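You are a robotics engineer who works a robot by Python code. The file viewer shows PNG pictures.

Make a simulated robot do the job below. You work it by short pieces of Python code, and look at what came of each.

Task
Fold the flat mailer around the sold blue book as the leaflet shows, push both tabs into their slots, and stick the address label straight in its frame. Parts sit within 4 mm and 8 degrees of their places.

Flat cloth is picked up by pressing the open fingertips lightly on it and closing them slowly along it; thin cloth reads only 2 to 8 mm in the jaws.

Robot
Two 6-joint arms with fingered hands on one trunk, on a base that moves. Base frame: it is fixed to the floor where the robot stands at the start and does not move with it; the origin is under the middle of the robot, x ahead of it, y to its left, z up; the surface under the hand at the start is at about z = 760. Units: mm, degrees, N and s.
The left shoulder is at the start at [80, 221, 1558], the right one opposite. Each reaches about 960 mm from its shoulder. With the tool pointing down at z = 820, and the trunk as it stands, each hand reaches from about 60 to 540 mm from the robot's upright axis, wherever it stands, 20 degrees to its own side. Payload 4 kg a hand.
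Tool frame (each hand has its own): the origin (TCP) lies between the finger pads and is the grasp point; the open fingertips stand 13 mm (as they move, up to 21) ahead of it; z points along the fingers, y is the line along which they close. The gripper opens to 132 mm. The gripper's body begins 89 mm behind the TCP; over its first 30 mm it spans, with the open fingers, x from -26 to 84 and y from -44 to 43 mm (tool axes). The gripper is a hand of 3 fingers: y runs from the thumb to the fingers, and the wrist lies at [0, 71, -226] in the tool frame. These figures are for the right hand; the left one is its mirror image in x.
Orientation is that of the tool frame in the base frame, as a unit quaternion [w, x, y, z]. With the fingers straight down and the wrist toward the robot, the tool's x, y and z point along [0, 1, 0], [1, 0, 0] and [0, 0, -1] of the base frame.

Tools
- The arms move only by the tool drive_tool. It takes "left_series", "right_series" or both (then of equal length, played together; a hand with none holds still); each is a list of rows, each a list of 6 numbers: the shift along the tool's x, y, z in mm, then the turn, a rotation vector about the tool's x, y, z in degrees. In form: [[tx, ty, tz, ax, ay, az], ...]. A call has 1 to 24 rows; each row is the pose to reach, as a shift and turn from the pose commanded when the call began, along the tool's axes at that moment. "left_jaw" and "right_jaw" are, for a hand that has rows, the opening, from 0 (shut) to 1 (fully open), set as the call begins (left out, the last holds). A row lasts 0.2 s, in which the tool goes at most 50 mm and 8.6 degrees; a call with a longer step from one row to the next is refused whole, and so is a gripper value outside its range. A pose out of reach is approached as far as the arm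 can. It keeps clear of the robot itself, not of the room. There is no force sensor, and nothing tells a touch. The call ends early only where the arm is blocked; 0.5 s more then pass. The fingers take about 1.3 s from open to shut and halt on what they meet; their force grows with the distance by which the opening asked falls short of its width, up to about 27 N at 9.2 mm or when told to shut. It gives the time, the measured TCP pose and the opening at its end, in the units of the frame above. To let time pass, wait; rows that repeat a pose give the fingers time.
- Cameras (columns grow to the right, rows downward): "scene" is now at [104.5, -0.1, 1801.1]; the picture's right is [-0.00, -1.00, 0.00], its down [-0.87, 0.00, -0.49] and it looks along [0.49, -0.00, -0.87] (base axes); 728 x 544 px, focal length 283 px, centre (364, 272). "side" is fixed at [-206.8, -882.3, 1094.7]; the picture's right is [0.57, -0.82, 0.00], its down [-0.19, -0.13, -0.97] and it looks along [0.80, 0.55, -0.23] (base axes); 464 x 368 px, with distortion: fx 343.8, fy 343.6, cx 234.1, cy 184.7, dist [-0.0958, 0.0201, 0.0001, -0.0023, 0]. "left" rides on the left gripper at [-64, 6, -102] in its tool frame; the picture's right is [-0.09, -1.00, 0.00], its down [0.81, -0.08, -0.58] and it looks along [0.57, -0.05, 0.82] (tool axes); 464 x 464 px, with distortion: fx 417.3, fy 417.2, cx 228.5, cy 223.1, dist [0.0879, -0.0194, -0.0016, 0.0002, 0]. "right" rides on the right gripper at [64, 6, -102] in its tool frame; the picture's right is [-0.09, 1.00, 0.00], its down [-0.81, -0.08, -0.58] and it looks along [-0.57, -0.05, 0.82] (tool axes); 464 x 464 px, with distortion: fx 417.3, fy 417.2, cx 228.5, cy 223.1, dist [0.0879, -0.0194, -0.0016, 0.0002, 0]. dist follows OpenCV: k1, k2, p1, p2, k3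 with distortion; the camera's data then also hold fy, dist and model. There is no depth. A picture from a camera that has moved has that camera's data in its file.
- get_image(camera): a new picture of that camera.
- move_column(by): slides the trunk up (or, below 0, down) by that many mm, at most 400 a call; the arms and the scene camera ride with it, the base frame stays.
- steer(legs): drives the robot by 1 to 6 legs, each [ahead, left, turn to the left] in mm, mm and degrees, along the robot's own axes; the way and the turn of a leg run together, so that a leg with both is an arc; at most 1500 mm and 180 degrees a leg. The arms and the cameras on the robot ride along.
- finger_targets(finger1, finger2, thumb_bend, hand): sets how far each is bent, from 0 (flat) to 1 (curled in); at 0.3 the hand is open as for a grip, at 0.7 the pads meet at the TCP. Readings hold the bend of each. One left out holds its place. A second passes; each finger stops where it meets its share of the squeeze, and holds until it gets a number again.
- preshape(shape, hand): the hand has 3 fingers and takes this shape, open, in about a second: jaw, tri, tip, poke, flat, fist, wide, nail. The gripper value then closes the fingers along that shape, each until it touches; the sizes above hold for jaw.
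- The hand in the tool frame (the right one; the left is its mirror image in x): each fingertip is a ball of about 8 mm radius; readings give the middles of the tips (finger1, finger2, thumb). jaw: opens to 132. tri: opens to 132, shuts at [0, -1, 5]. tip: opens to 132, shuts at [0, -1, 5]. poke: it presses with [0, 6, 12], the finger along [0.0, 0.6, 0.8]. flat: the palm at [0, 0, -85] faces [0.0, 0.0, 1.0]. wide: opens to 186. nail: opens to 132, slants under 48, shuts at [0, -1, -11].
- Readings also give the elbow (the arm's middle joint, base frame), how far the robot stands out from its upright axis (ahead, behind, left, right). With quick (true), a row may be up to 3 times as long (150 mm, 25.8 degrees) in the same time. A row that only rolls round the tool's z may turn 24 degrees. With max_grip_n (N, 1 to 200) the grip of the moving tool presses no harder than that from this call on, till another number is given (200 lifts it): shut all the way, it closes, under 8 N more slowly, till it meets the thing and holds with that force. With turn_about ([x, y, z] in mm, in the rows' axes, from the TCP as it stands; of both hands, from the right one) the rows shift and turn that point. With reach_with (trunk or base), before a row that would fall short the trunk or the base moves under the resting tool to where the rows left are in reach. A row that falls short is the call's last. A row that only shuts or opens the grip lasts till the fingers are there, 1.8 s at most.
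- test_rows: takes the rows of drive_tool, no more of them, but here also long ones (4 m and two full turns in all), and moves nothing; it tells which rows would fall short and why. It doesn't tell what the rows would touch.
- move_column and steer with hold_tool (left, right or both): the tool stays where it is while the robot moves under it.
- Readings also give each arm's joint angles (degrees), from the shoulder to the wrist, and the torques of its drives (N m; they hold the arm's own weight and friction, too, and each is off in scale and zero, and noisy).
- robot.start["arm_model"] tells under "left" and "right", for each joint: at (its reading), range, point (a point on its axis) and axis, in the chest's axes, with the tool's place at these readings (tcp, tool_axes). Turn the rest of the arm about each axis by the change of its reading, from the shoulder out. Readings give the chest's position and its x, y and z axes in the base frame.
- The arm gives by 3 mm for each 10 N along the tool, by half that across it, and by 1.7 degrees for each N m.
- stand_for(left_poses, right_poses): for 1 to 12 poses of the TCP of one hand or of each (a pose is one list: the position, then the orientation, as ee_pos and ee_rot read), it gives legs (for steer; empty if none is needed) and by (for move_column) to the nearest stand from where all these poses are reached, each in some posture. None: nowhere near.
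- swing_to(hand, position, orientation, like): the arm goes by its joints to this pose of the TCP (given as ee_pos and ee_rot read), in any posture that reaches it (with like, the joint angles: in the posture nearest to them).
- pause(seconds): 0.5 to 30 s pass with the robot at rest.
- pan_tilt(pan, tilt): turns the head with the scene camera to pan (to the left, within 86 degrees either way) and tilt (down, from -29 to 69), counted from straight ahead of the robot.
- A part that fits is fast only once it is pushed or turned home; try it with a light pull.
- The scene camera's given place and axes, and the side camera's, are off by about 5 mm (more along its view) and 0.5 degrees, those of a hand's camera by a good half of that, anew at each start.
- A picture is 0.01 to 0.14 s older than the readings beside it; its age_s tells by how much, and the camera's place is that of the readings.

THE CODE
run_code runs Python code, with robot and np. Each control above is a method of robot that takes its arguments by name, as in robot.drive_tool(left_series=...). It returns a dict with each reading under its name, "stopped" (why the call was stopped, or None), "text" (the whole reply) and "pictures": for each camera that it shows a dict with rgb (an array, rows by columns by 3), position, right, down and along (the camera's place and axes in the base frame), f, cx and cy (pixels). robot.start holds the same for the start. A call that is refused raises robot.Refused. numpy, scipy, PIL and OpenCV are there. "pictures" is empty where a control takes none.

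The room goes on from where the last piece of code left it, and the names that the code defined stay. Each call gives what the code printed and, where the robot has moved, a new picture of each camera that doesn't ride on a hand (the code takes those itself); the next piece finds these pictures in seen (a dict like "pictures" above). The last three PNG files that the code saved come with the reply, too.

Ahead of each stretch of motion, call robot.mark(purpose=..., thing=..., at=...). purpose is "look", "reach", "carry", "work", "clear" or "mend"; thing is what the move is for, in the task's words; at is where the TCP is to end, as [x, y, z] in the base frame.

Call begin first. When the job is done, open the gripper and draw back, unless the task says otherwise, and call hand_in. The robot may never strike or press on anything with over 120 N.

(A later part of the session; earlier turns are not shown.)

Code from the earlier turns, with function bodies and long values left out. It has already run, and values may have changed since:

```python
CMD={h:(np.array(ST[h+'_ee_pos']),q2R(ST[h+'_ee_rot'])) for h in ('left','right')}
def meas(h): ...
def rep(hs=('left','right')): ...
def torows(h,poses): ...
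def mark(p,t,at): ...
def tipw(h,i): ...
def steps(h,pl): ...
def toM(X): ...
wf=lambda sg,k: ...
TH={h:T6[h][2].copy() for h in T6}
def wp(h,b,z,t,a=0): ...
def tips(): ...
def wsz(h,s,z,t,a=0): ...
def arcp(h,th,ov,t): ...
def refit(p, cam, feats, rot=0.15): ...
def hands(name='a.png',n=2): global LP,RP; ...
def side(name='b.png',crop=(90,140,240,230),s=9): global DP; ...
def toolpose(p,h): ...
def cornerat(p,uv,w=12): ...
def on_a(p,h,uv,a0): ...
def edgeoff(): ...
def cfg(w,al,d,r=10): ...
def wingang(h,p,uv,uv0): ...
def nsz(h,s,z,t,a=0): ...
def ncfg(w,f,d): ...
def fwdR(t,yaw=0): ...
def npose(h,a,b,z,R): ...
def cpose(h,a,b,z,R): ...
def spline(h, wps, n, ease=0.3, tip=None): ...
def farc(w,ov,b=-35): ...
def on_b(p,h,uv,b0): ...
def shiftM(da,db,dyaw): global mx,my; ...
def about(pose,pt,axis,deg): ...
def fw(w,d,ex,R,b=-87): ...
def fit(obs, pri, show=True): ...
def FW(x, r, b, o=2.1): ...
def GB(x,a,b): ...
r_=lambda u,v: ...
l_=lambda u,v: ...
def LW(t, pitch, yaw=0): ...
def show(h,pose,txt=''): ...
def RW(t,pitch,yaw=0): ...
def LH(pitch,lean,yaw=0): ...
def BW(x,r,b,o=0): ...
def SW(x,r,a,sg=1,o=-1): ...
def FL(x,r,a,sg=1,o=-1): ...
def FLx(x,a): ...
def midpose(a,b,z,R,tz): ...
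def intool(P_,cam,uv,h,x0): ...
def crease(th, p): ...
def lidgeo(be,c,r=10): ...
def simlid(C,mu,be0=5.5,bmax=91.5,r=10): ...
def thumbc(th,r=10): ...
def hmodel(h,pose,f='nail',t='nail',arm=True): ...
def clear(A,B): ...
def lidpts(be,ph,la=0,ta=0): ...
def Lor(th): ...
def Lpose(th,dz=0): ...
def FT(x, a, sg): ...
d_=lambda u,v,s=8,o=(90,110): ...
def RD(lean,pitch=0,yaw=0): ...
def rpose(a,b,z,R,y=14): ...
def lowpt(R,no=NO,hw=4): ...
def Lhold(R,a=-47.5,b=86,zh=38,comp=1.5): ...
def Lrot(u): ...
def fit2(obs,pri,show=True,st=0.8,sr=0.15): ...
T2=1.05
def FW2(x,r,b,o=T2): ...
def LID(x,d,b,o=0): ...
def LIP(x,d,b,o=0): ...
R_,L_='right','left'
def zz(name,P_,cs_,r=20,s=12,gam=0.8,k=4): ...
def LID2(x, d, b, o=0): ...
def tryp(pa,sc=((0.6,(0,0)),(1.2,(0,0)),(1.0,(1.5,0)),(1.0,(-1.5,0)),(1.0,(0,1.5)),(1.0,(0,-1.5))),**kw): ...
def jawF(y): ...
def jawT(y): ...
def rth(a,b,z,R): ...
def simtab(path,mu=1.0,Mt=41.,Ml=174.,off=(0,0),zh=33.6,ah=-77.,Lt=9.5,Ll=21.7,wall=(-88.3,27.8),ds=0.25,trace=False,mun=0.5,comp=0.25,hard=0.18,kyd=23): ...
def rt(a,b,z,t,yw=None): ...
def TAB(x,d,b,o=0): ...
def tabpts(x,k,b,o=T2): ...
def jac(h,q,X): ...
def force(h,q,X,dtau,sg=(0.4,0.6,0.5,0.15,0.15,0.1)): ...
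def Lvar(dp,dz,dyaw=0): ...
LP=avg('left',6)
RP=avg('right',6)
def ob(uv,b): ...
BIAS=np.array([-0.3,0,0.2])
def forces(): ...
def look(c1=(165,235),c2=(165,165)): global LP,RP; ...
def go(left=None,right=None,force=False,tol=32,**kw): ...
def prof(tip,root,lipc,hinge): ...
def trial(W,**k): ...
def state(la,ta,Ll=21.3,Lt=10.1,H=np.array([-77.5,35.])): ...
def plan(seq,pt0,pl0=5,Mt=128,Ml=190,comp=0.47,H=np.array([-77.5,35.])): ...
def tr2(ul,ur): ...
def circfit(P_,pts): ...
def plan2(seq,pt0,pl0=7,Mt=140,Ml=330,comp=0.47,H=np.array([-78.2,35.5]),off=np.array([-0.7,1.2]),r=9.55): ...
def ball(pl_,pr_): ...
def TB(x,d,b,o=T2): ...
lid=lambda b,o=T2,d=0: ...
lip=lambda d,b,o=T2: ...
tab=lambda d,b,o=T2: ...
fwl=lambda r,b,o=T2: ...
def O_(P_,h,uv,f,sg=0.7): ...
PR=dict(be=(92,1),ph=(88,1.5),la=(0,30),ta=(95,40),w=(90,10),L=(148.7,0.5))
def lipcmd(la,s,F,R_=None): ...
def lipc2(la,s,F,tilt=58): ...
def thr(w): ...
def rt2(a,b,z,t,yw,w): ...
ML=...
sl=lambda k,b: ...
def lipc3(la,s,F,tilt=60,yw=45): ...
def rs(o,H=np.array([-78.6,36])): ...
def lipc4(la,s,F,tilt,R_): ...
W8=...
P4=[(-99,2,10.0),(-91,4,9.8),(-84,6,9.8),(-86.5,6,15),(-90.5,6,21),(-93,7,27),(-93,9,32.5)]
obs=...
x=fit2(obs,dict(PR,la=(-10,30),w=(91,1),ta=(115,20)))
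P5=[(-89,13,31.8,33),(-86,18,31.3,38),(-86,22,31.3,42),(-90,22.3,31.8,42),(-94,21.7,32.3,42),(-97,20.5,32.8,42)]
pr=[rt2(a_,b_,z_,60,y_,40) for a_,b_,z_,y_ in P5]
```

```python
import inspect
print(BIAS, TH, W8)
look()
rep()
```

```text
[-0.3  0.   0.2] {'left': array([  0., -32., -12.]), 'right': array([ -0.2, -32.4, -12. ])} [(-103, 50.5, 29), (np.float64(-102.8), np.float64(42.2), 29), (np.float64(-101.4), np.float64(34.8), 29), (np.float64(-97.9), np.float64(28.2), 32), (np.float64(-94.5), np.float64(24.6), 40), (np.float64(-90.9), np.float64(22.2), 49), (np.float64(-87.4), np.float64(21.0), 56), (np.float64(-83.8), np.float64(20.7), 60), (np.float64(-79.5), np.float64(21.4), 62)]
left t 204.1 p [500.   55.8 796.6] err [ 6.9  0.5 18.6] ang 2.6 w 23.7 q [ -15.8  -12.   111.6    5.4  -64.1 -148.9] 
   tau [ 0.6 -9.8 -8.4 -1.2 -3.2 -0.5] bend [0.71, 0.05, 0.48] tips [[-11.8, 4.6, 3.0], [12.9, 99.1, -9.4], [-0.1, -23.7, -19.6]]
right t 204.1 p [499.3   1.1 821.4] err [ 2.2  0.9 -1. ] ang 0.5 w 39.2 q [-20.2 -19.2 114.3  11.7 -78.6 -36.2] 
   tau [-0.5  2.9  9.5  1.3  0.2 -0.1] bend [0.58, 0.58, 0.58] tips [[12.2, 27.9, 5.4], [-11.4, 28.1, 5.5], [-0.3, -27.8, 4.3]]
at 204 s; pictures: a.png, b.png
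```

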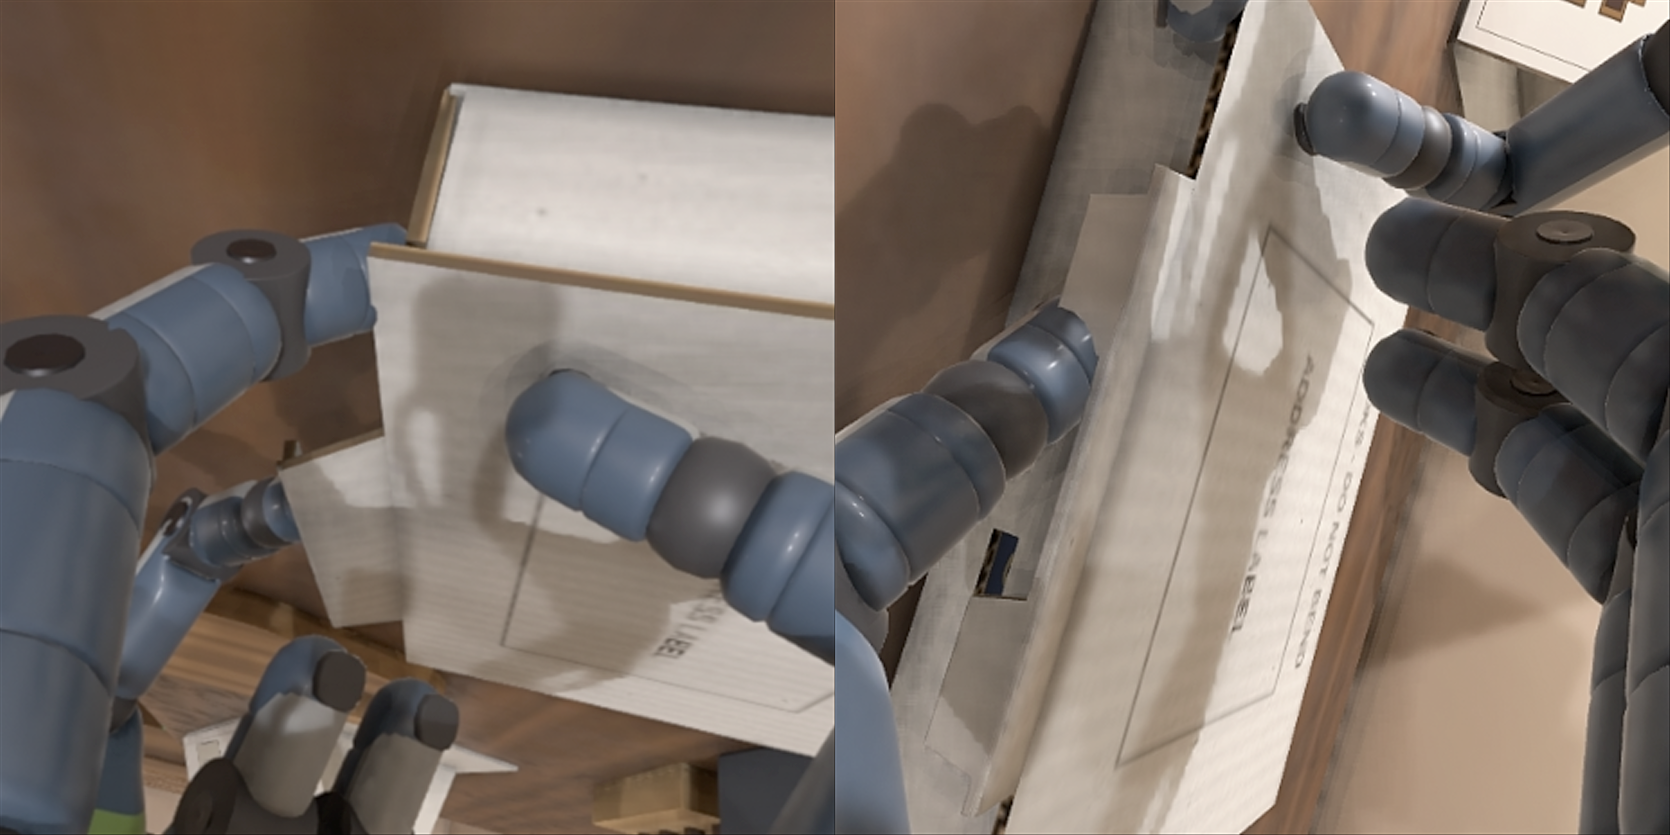

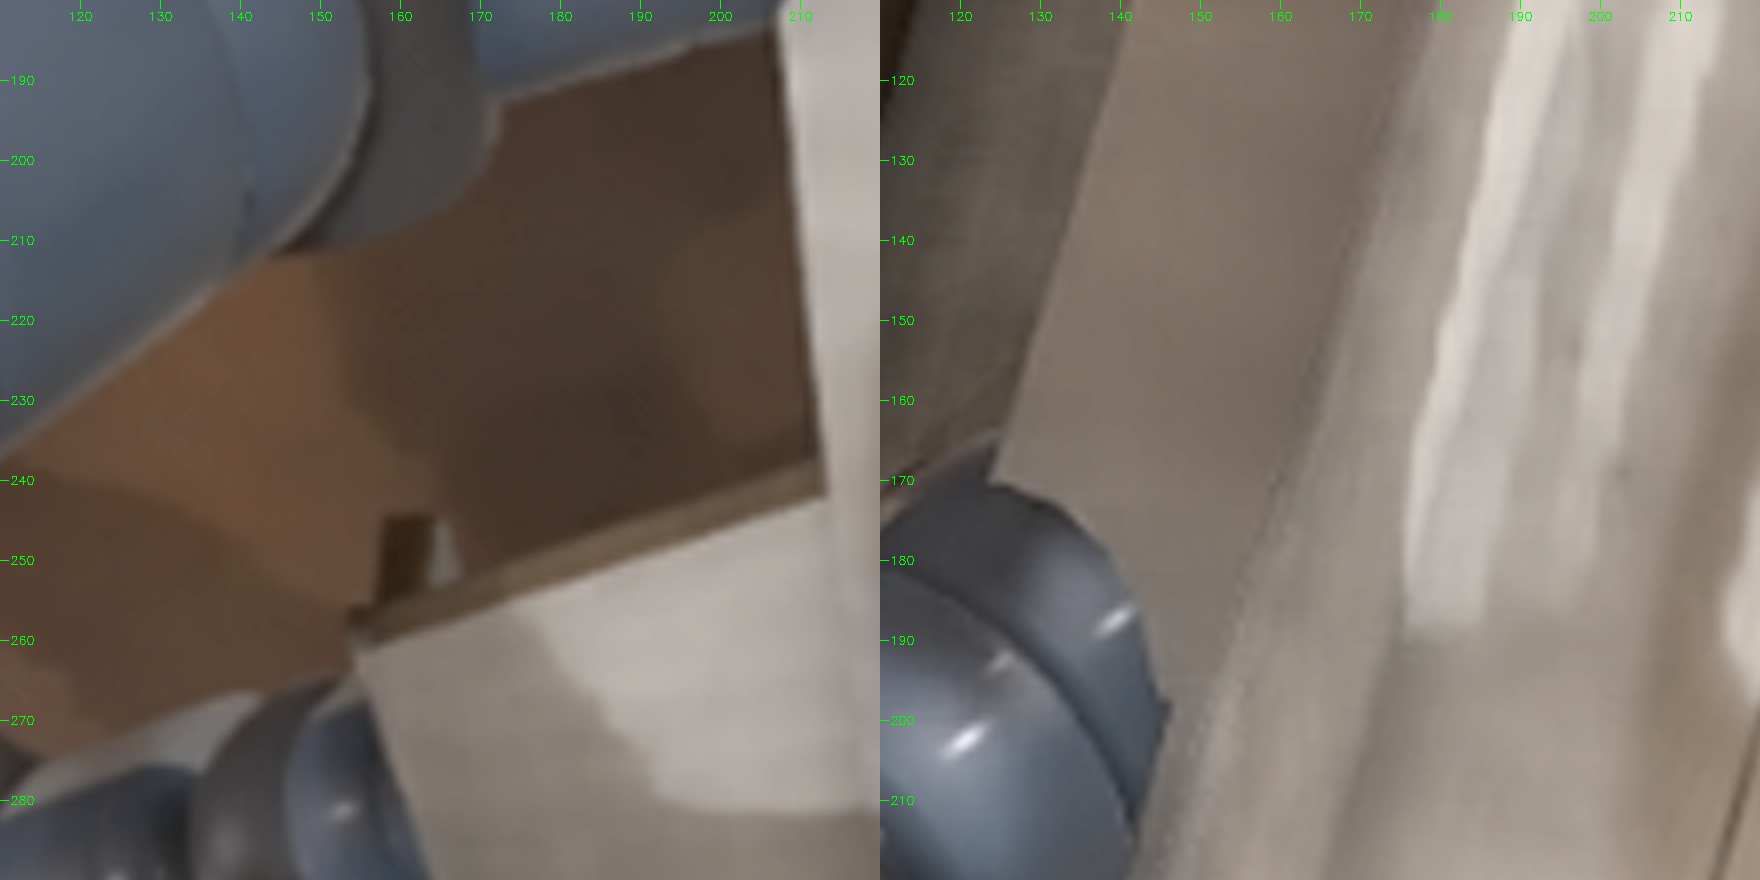

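```python
print(T2, L_, R_)
zz('a.png',LP,[(160,252),(213,242),(206,140),(226,366),(185,347),(251,48),(225,345),(232,135)],r=14,s=16)
zz('b.png',RP,[(141,108),(176,108),(180,93),(199,98),(52,415),(75,448),(92,298),(90,332)],r=14,s=16)
```

```text
1.05 left right
at 204 s; pictures: a.png, b.png
```

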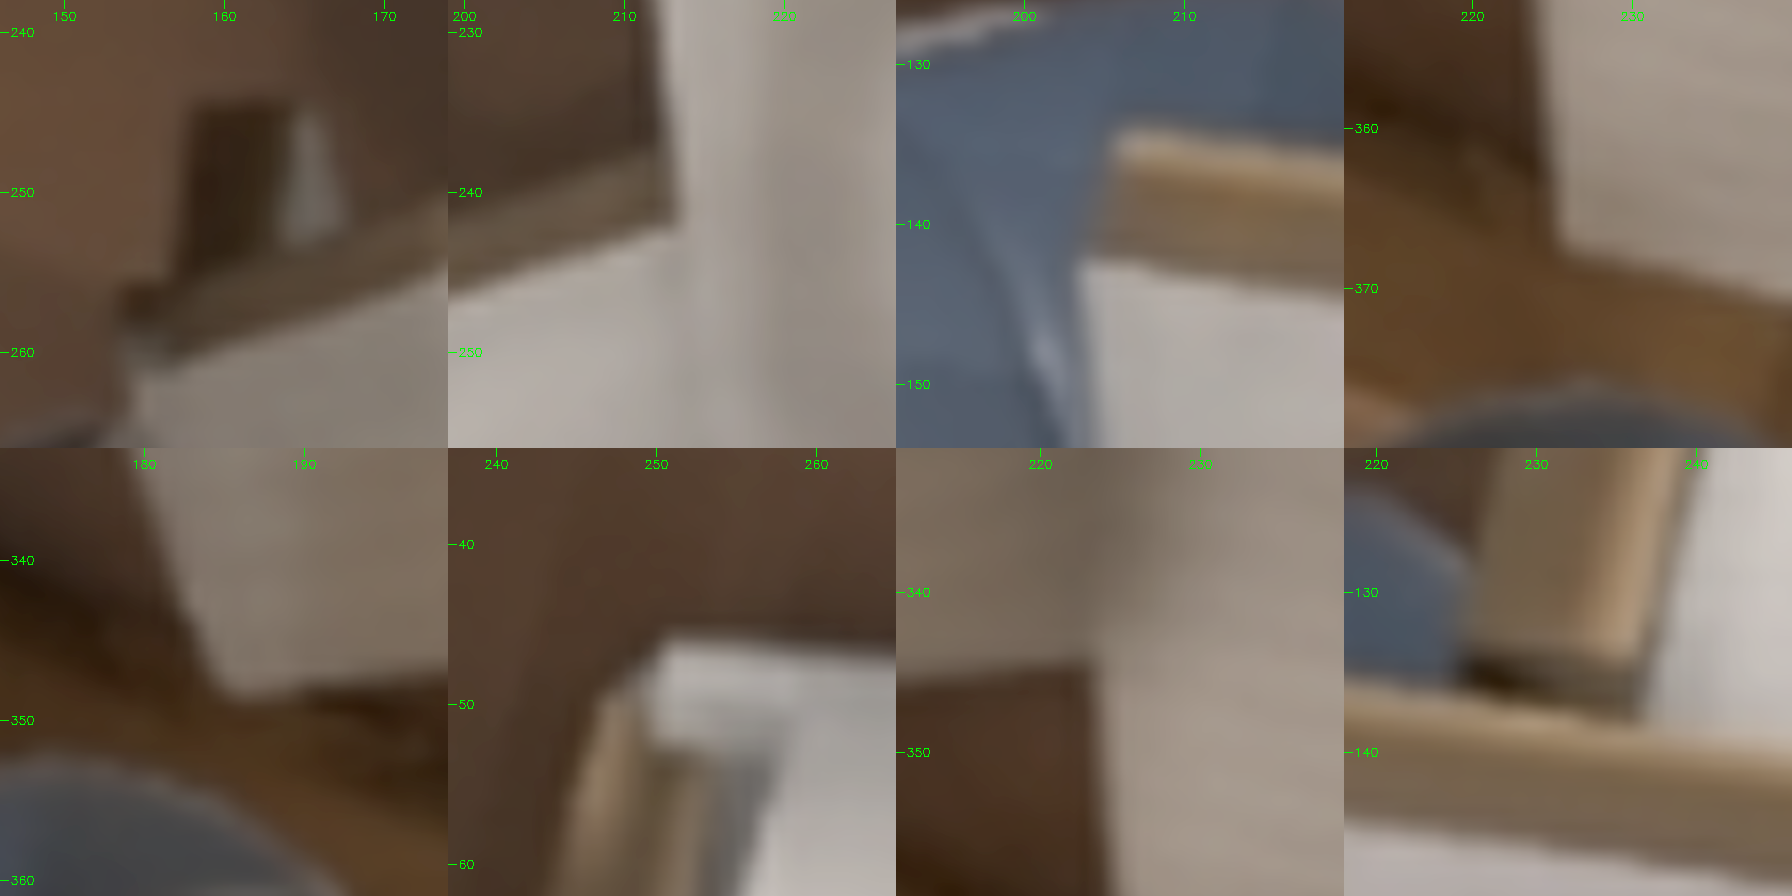

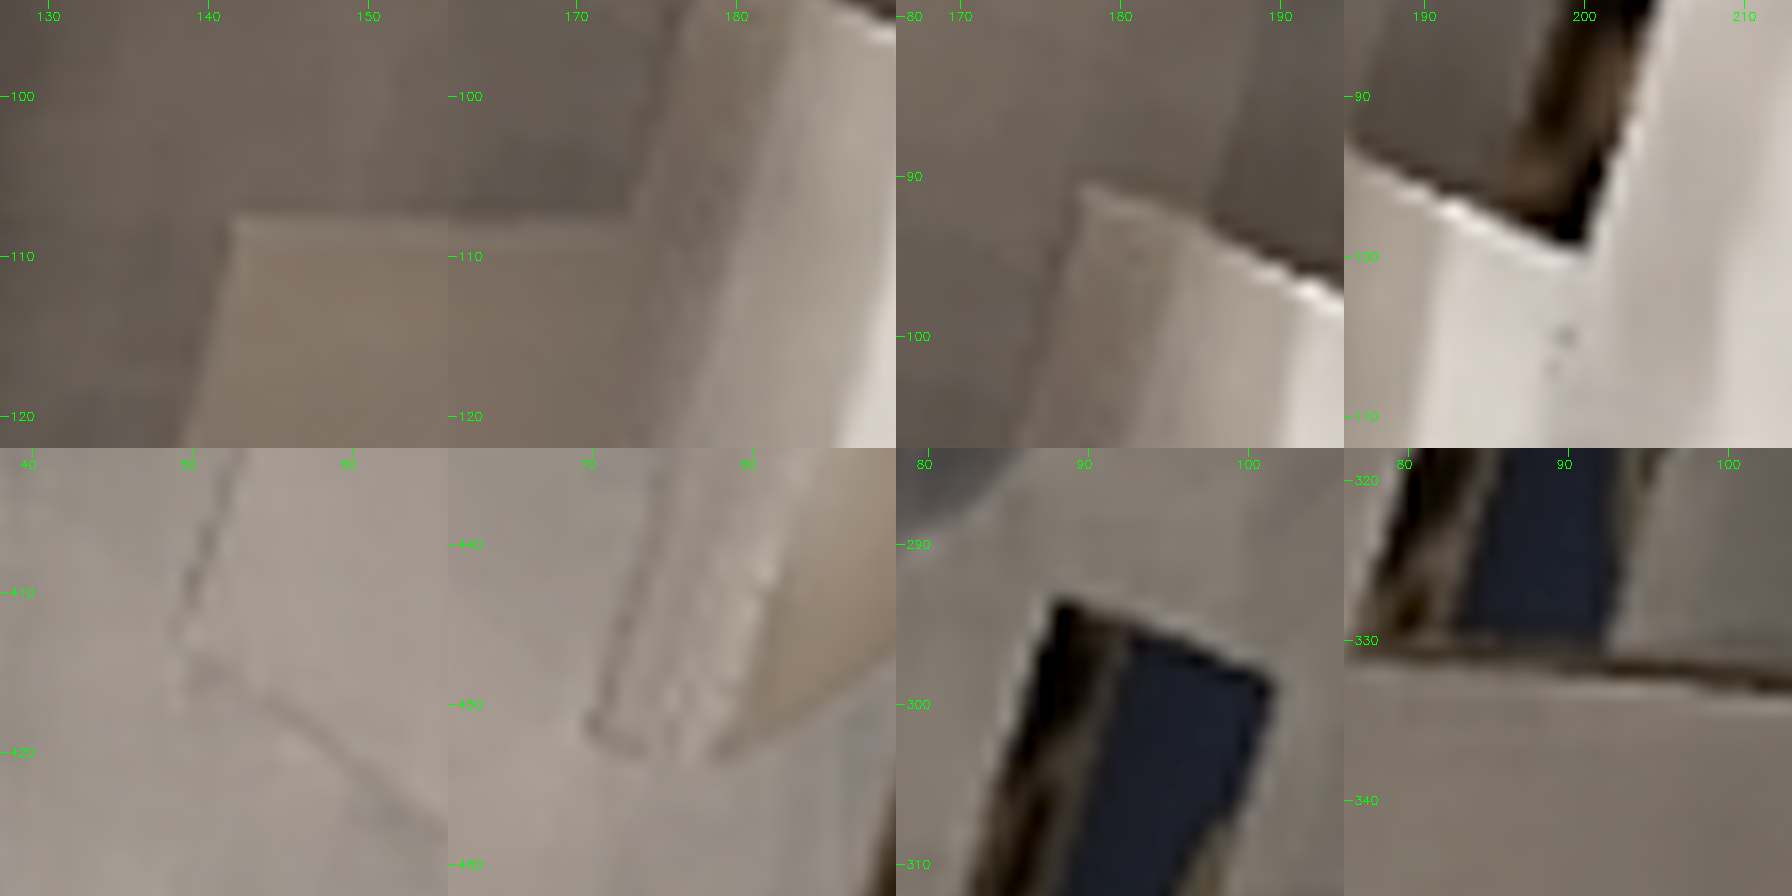

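```python
def obs_now():
    return [O_(LP,L_,(203.6,142.2),lid(105.5)),O_(LP,L_,(225.5,367.3),lid(-105.5)),O_(LP,L_,(213.3,241.8),lid(56.2)),O_(LP,L_,(223.3,344.5),lid(-56.2)),
 O_(LP,L_,(155.5,261.3),lip(20.8,50.5)),O_(LP,L_,(185,348.5),lip(20.8,-50.5),1.2),
 O_(LP,L_,(158,244.5),tab(10.1,43.1)),O_(LP,L_,(164.3,244.3),tab(10.1,43.1,-T2)),
 O_(RP,R_,(141.6,107.6),tab(10.1,43.1)),O_(RP,R_,(124,170.3),tab(10.1,20.7),1.0),O_(RP,R_,(49,415),tab(10.1,-43.1),1.2),O_(RP,R_,(200,99.3),lid(56.2)),
 O_(RP,R_,(88,293.2),fwl(12.5,-17.1)),O_(RP,R_,(101.8,298.5),fwl(19.2,-17.1))]
x=fit2(obs_now(),dict(PR,la=(-20,30),ta=(100,20),w=(91,1)))
forces()
print(toM(tipw('right',2)))
```

```text
da=-2.8(0.8) db=-2.4(0.7) dy=-1.2(0.2) dz=-0.1(0.3) be=91.7(0.7) ph=88.2(0.8) la=-23.0(0.7) ta=98.6(1.4) w=90.7(1.0) L=148.6(0.5) 
 res [1.7, 0.7, 1.6, 0.7, 2.0, 1.0, 0.7, 0.5, 0.5, 13.9, 1.1, 1.4, 0.3, 0.4] 
 cam [0.4, 0.2, 0.3, 0.1, -0.0, 0.0, -0.3, -0.1, 0.3, -0.0, -0.1, -0.1]
force on the hand (a,b,z) [ 4.8 -1.9 -6.6] resid [ 0.5 -2.7 -0.1  0.2  0.4  0.1]
force on the hand (a,b,z) [ 3.9  0.2 36.2] resid [-0.7  1.3 -0.2 -0.2 -0.2 -0. ]
[-93.8  20.8  32.1]
at 204 s; pictures: none, as the robot has not moved
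```

```python
w1=rt2(-98.5,16,32.3,60,41,40);w2=rt2(-99.5,9,31.0,60,38,40)
mark('mend','tabs of the mailer',w2[0])
go(right=[w1,w2])
look();rep(('right',));forces();print(toM(tipw('right',2)))
```

```text
right t 205.0 p [496.9 -11.7 820.9] err [-1.1  0.3  0.3] ang 0.3 w 39.4 q [-19.8 -20.9 115.3  10.8 -77.3 -32.8] 
   tau [0.3 3.2 9.1 0.1 0.7 0.3] bend [0.58, 0.58, 0.58] tips [[12.2, 27.9, 5.4], [-11.4, 28.1, 5.5], [-0.3, -27.8, 4.3]]
force on the hand (a,b,z) [ 1.4  1.2 -4. ] resid [-0.2 -3.2  0.1  0.1  0.5  0.2]
force on the hand (a,b,z) [ 4.1  0.6 37.8] resid [-0.6  1.4 -0.2 -0.2 -0.2  0. ]
[-99.7   9.5  31.6]
at 205 s; pictures: scene, side, a.png, b.png
```

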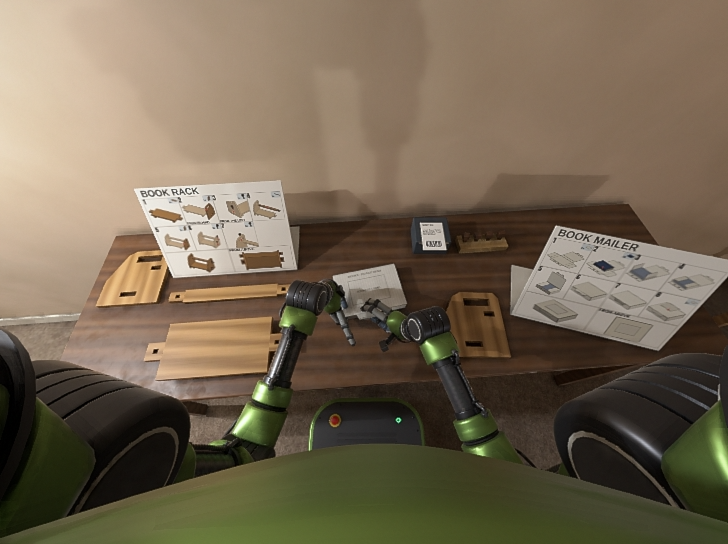

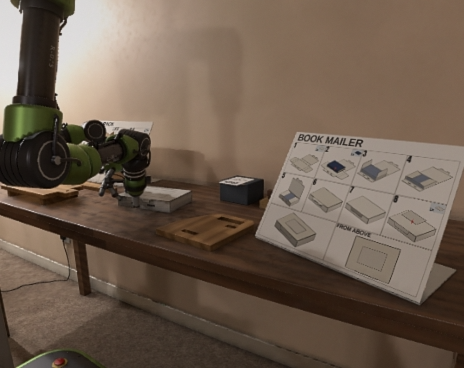

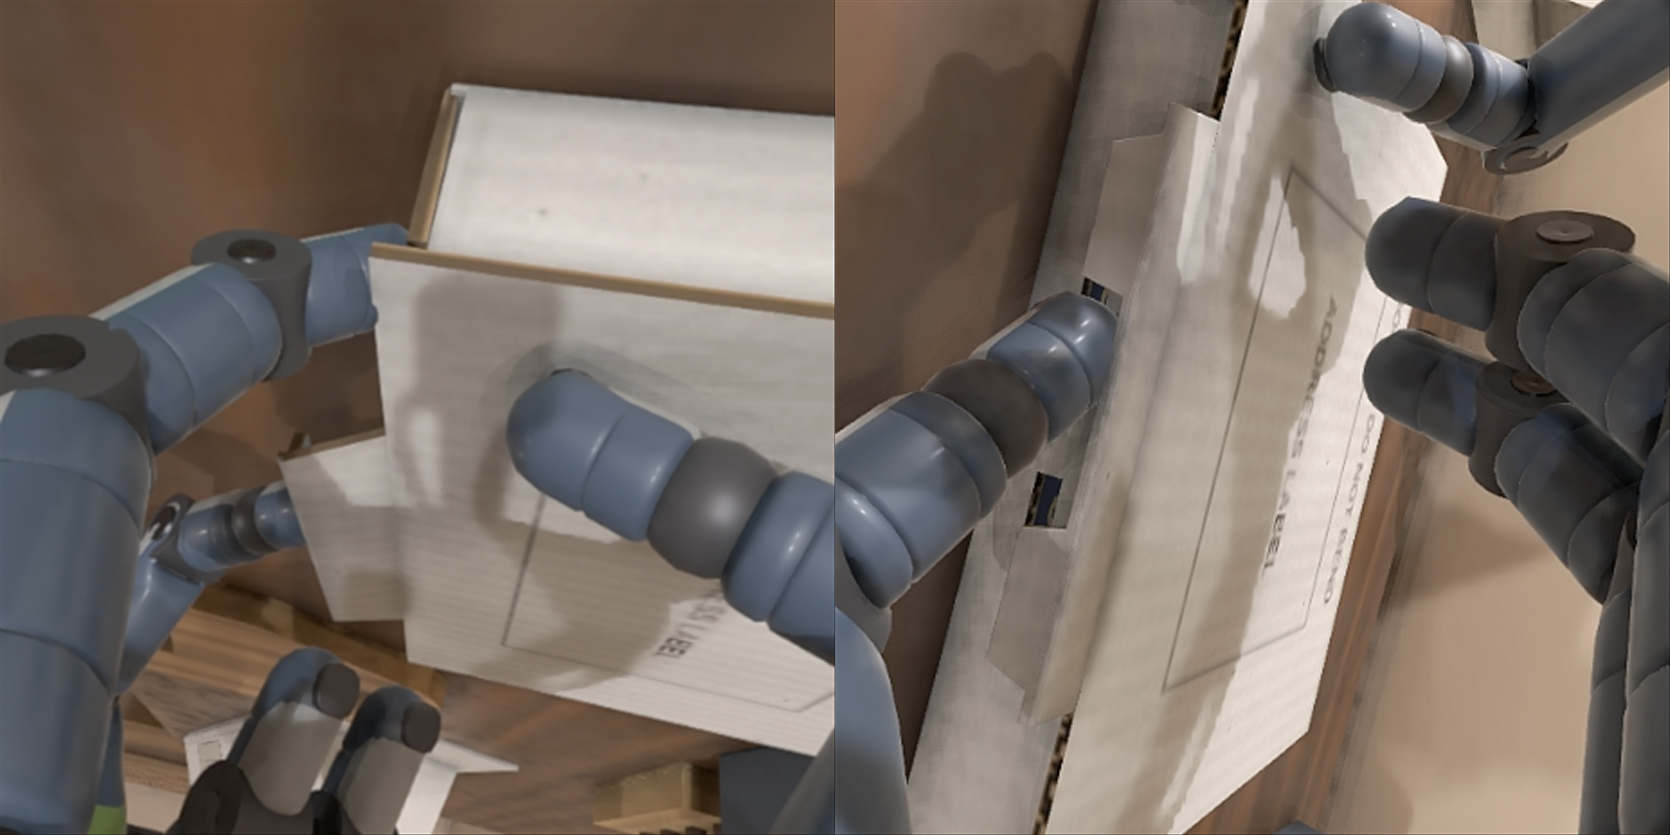

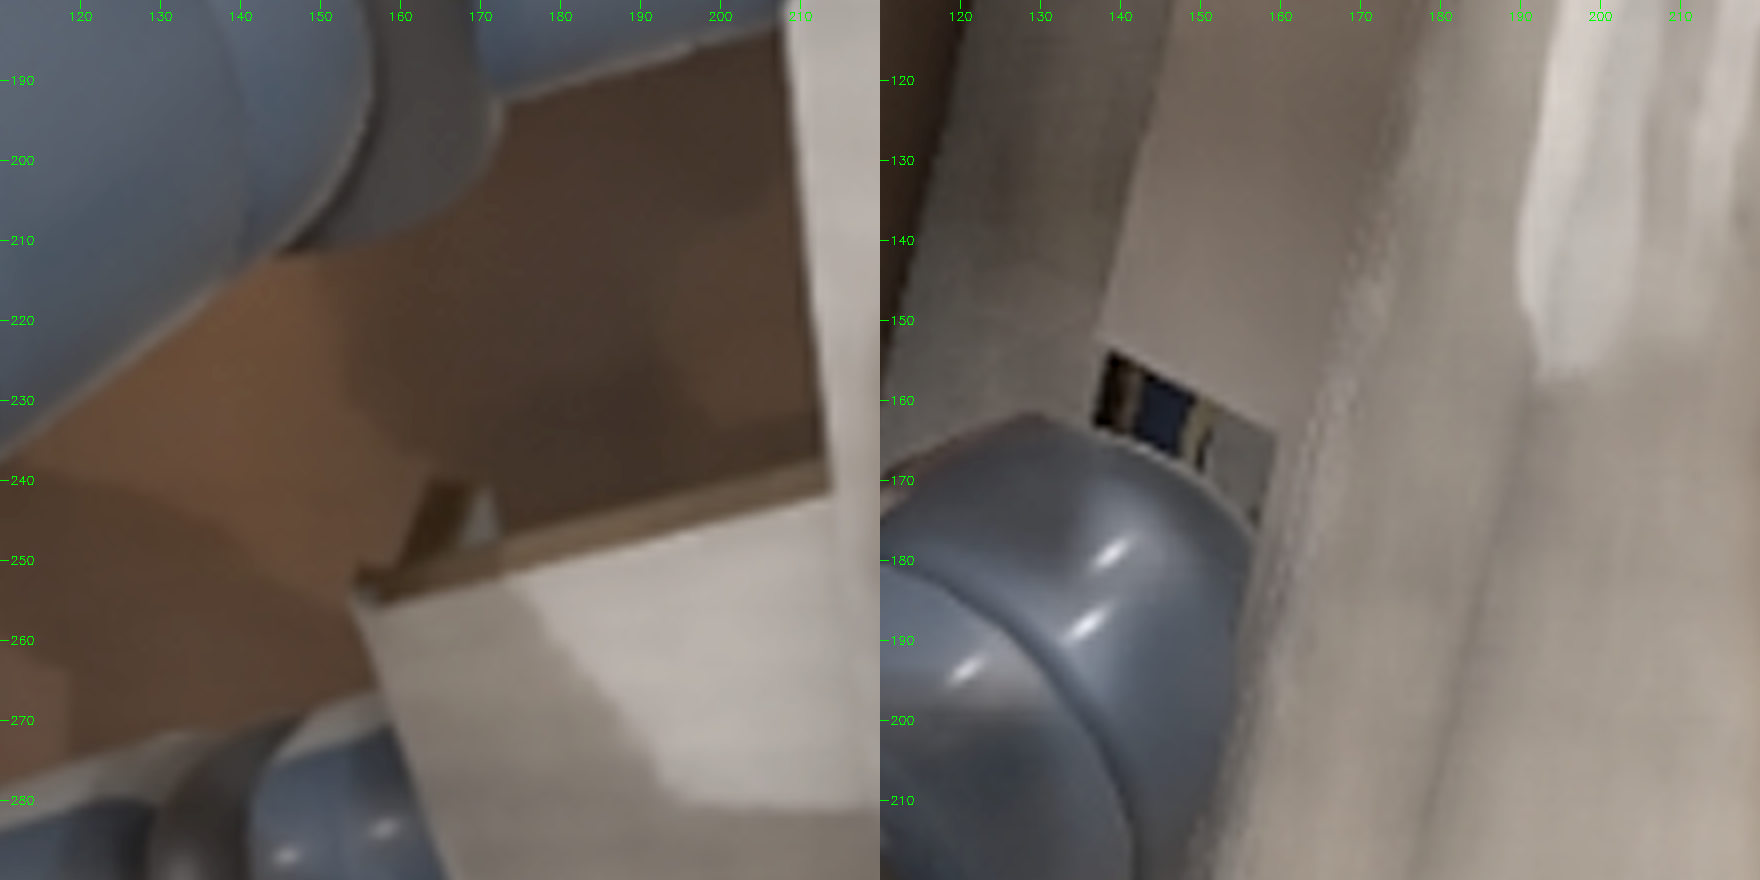

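```python
zz('a.png',LP,[(162,248),(213,242),(206,140),(226,366),(185,345),(251,48),(225,345),(232,135)],r=14,s=16)
zz('b.png',RP,[(155,79),(185,60),(213,66),(138,153),(87,364),(104,401),(113,265),(107,292)],r=14,s=16)
```

```text
at 205 s; pictures: a.png, b.png
```

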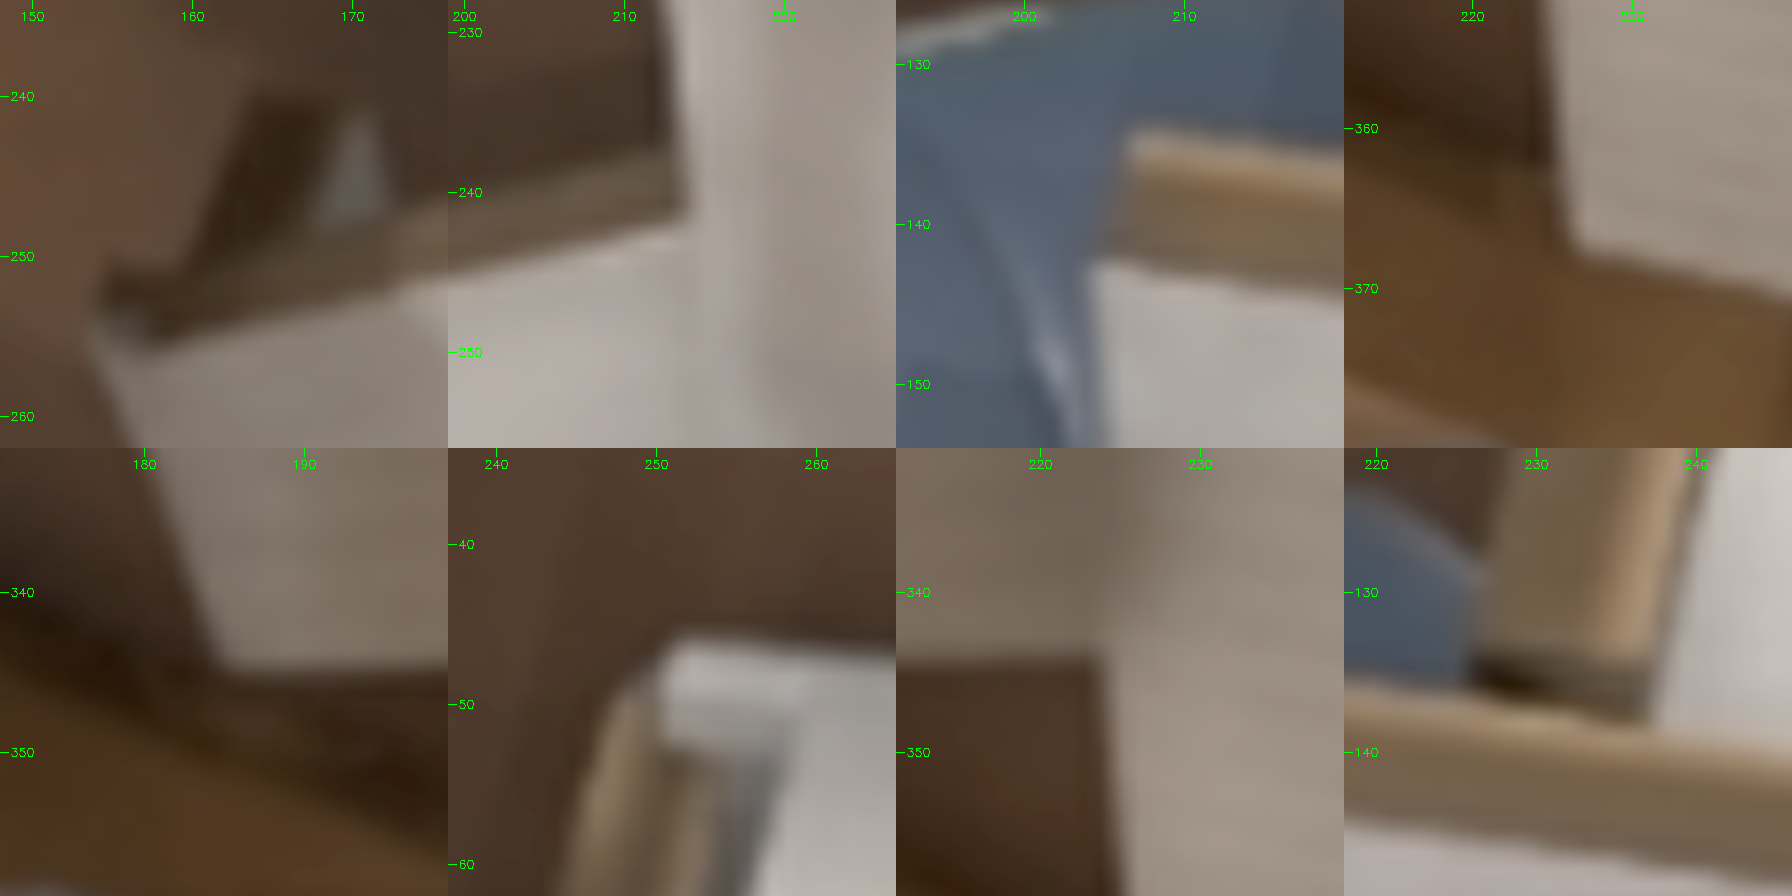

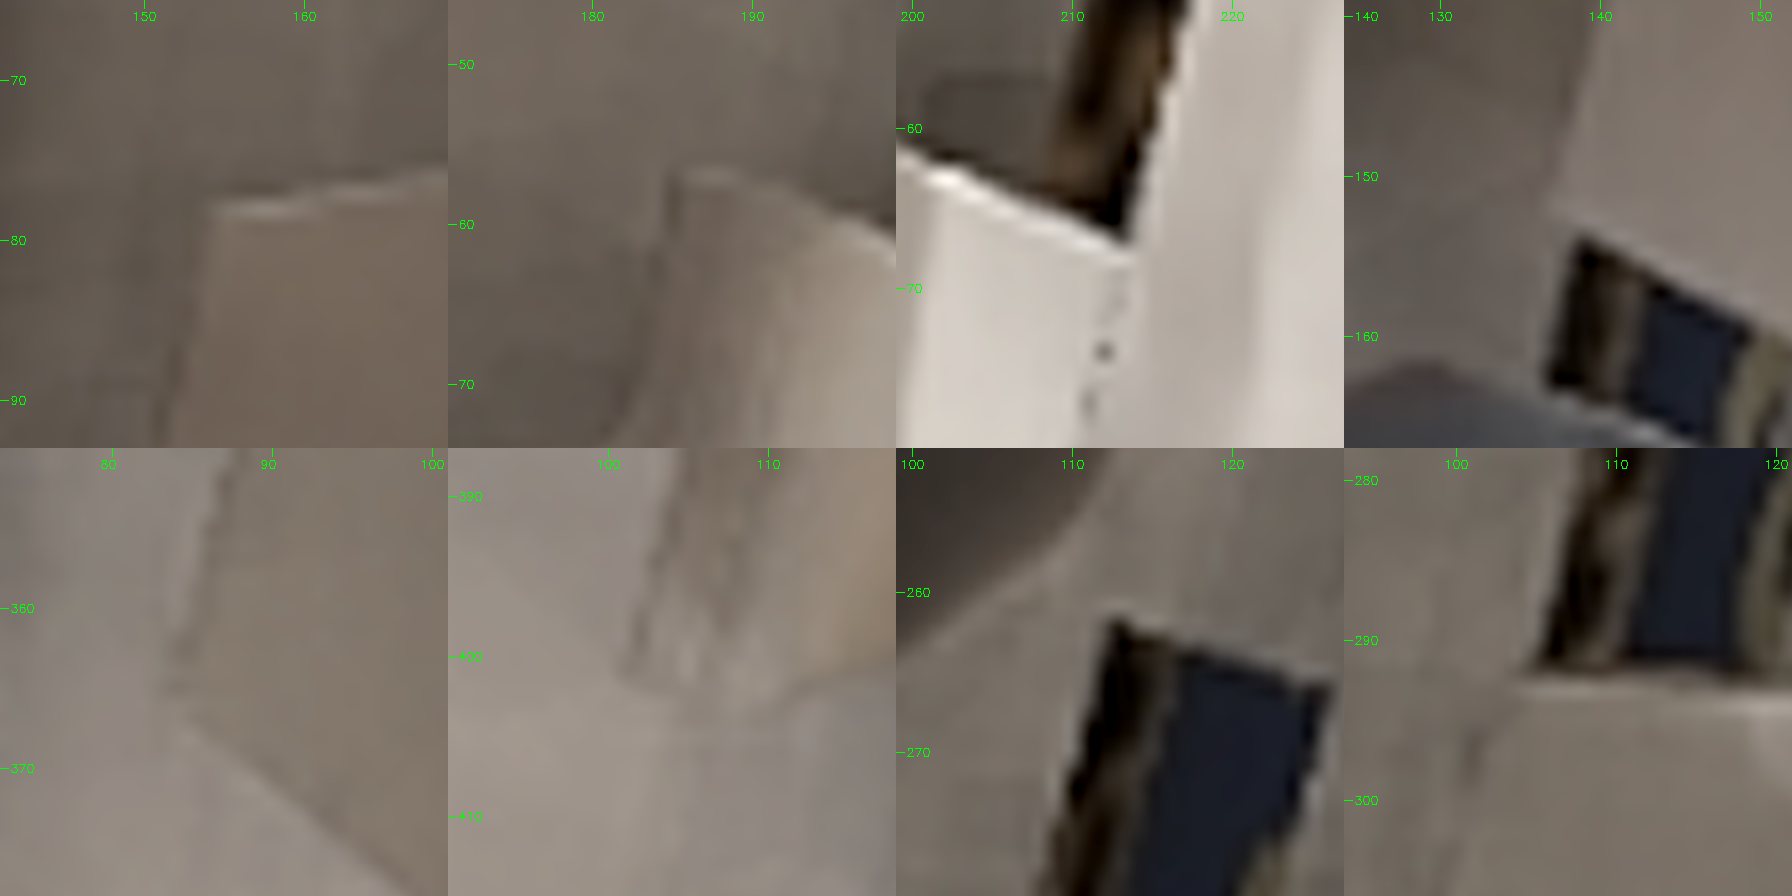

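```python
obs=[O_(LP,L_,(204.2,142.2),lid(105.5)),O_(LP,L_,(226.3,367.3),lid(-105.5)),O_(LP,L_,(214,241.8),lid(56.2)),O_(LP,L_,(224,344),lid(-56.2)),
 O_(LP,L_,(155.5,256.2),lip(20.8,50.5)),O_(LP,L_,(185.3,345),lip(20.8,-50.5),1.2),
 O_(LP,L_,(163.5,240.2),tab(10.1,43.1)),O_(LP,L_,(169.7,240.5),tab(10.1,43.1,-T2)),
 O_(RP,R_,(154.5,78),tab(10.1,43.1)),O_(RP,R_,(136.5,152),tab(10.1,20.7),1.0),O_(RP,R_,(83.5,366),tab(10.1,-43.1),1.2),O_(RP,R_,(103,292.5),tab(10.1,-20.7),1.5),O_(RP,R_,(213.3,67.3),lid(56.2)),
 O_(RP,R_,(112.3,261.7),fwl(12.5,-17.1)),O_(RP,R_,(126.3,266),fwl(19.2,-17.1)),O_(RP,R_,(136,163),fwl(12.5,17.1))]
x=fit2(obs,dict(PR,la=(-20,30),ta=(100,20),w=(91,1)))
```

```text
da=-2.0(0.9) db=-1.9(0.7) dy=-1.1(0.2) dz=-0.0(0.3) be=91.7(0.7) ph=88.4(0.8) la=-17.7(0.7) ta=104.3(1.3) w=90.7(1.0) L=148.5(0.5) 
 res [2.0, 0.7, 1.4, 0.6, 2.3, 1.0, 0.8, 0.6, 0.5, 1.4, 0.5, 1.3, 1.5, 0.4, 0.5, 11.9] 
 cam [0.9, 0.6, -0.0, 0.1, -0.1, 0.0, -0.8, -0.6, 0.3, 0.0, 0.0, 0.0]
at 205 s; pictures: none, as the robot has not moved
```

```python
shiftM(-2.2,-2.0,-1.1)
print(toM(tipw('right',2)),toM(tipw('left',2)),toM(tipw('left',0)))
wps=[rt2(-104,12,30.5,59,38,40),rt2(-111,16,34,53,34,40),rt2(-112,24,44,45,28,40),rt2(-108,31,52,38,23,40),rt2(-102.5,34.5,53,35,21,40)]
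P=spline('right',wps,9,0.3,thr(40))
for p in P:
    print(toM(p[0]+p[1]@thr(40)),clear(hmodel('right',p,jawF(40),jawT(40)),ML))
print(robot.test_rows(right_series=torows('right',P))['text'][:300])
```

```text
[-97.7   9.6  31.6] [-45.6  86.1  47.2] [-77.4  91.9  27.2]
[-105.3   12.8   30.4] (42, 'f+12.1', 'f+12.0')
[-109.    14.6   31.9] (39, 'f+12.1', 'f+12.0')
[-110.9   16.4   34.3] (37, 'f+12.1', 'f+12.0')
[-111.8   19.3   38. ] (34, 'f+12.1', 'f+12.0')
[-111.9   22.8   42.4] (30, 'f+12.1', 'f+12.0')
[-111.    26.    46.4] (29, 'f+12.1', 'f+12.0')
[-109.3   28.9   50.2] (26, 'f+12.1', 'palm')
[-106.8   31.8   52.1] (23, 'f+12.1', 'palm')
[-102.2   34.5   52.8] (20, 'f+12.1', 'palm')
every row is in reach
right fingertips at the last pose, as now bent (base frame): [[514.0, 39.0, 847.0], [527.0, 19.0, 847.0], [482.0, 3.0, 816.0]]
at 205 s; pictures: scene, side
```

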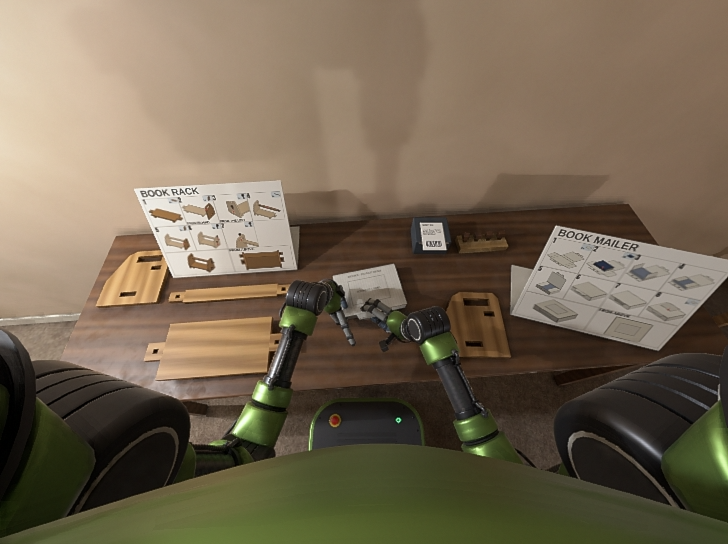

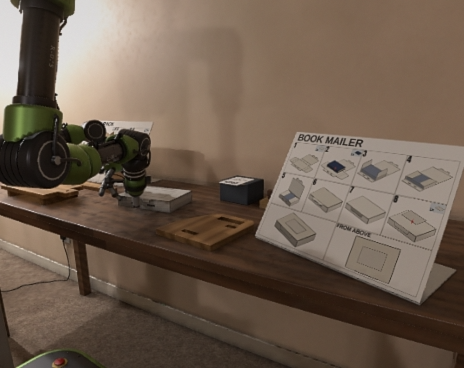

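```python
wps=[rt2(-105,10,30.5,59,38,40),rt2(-112,15,34,53,34,40),rt2(-113,24,44,45,28,40),rt2(-109,31,52,38,23,40),rt2(-103,34.5,53,35,21,40)]
P=spline('right',wps,9,0.3,thr(40))
mark('reach','lip with the tabs',P[-1][0])
go(right=P)
look();rep(('right',));forces();print(toM(tipw('right',2)))
```

```text
right t 207.6 p [499.2  13.8 834.8] err [ 1.3 -1.1 -0.9] ang 0.2 w 39.1 q [ -35.8   -6.2  114.     0.2 -112.7    2.5] 
   tau [-0.5  7.7  7.4 -0.1 -0.1  0.2] bend [0.58, 0.58, 0.58] tips [[12.2, 27.9, 5.4], [-11.4, 28.1, 5.5], [0.9, -29.5, 4.9]]
force on the hand (a,b,z) [ 0.5 -0.2 -2. ] resid [-0.6  1.4 -0.8 -0.1 -0.1  0.1]
force on the hand (a,b,z) [ 4.  -0.6 36.2] resid [-0.3  1.5 -0.4 -0.1 -0.2 -0.1]
[-102.5   33.9   50.7]
at 208 s; pictures: scene, side, a.png, b.png
```

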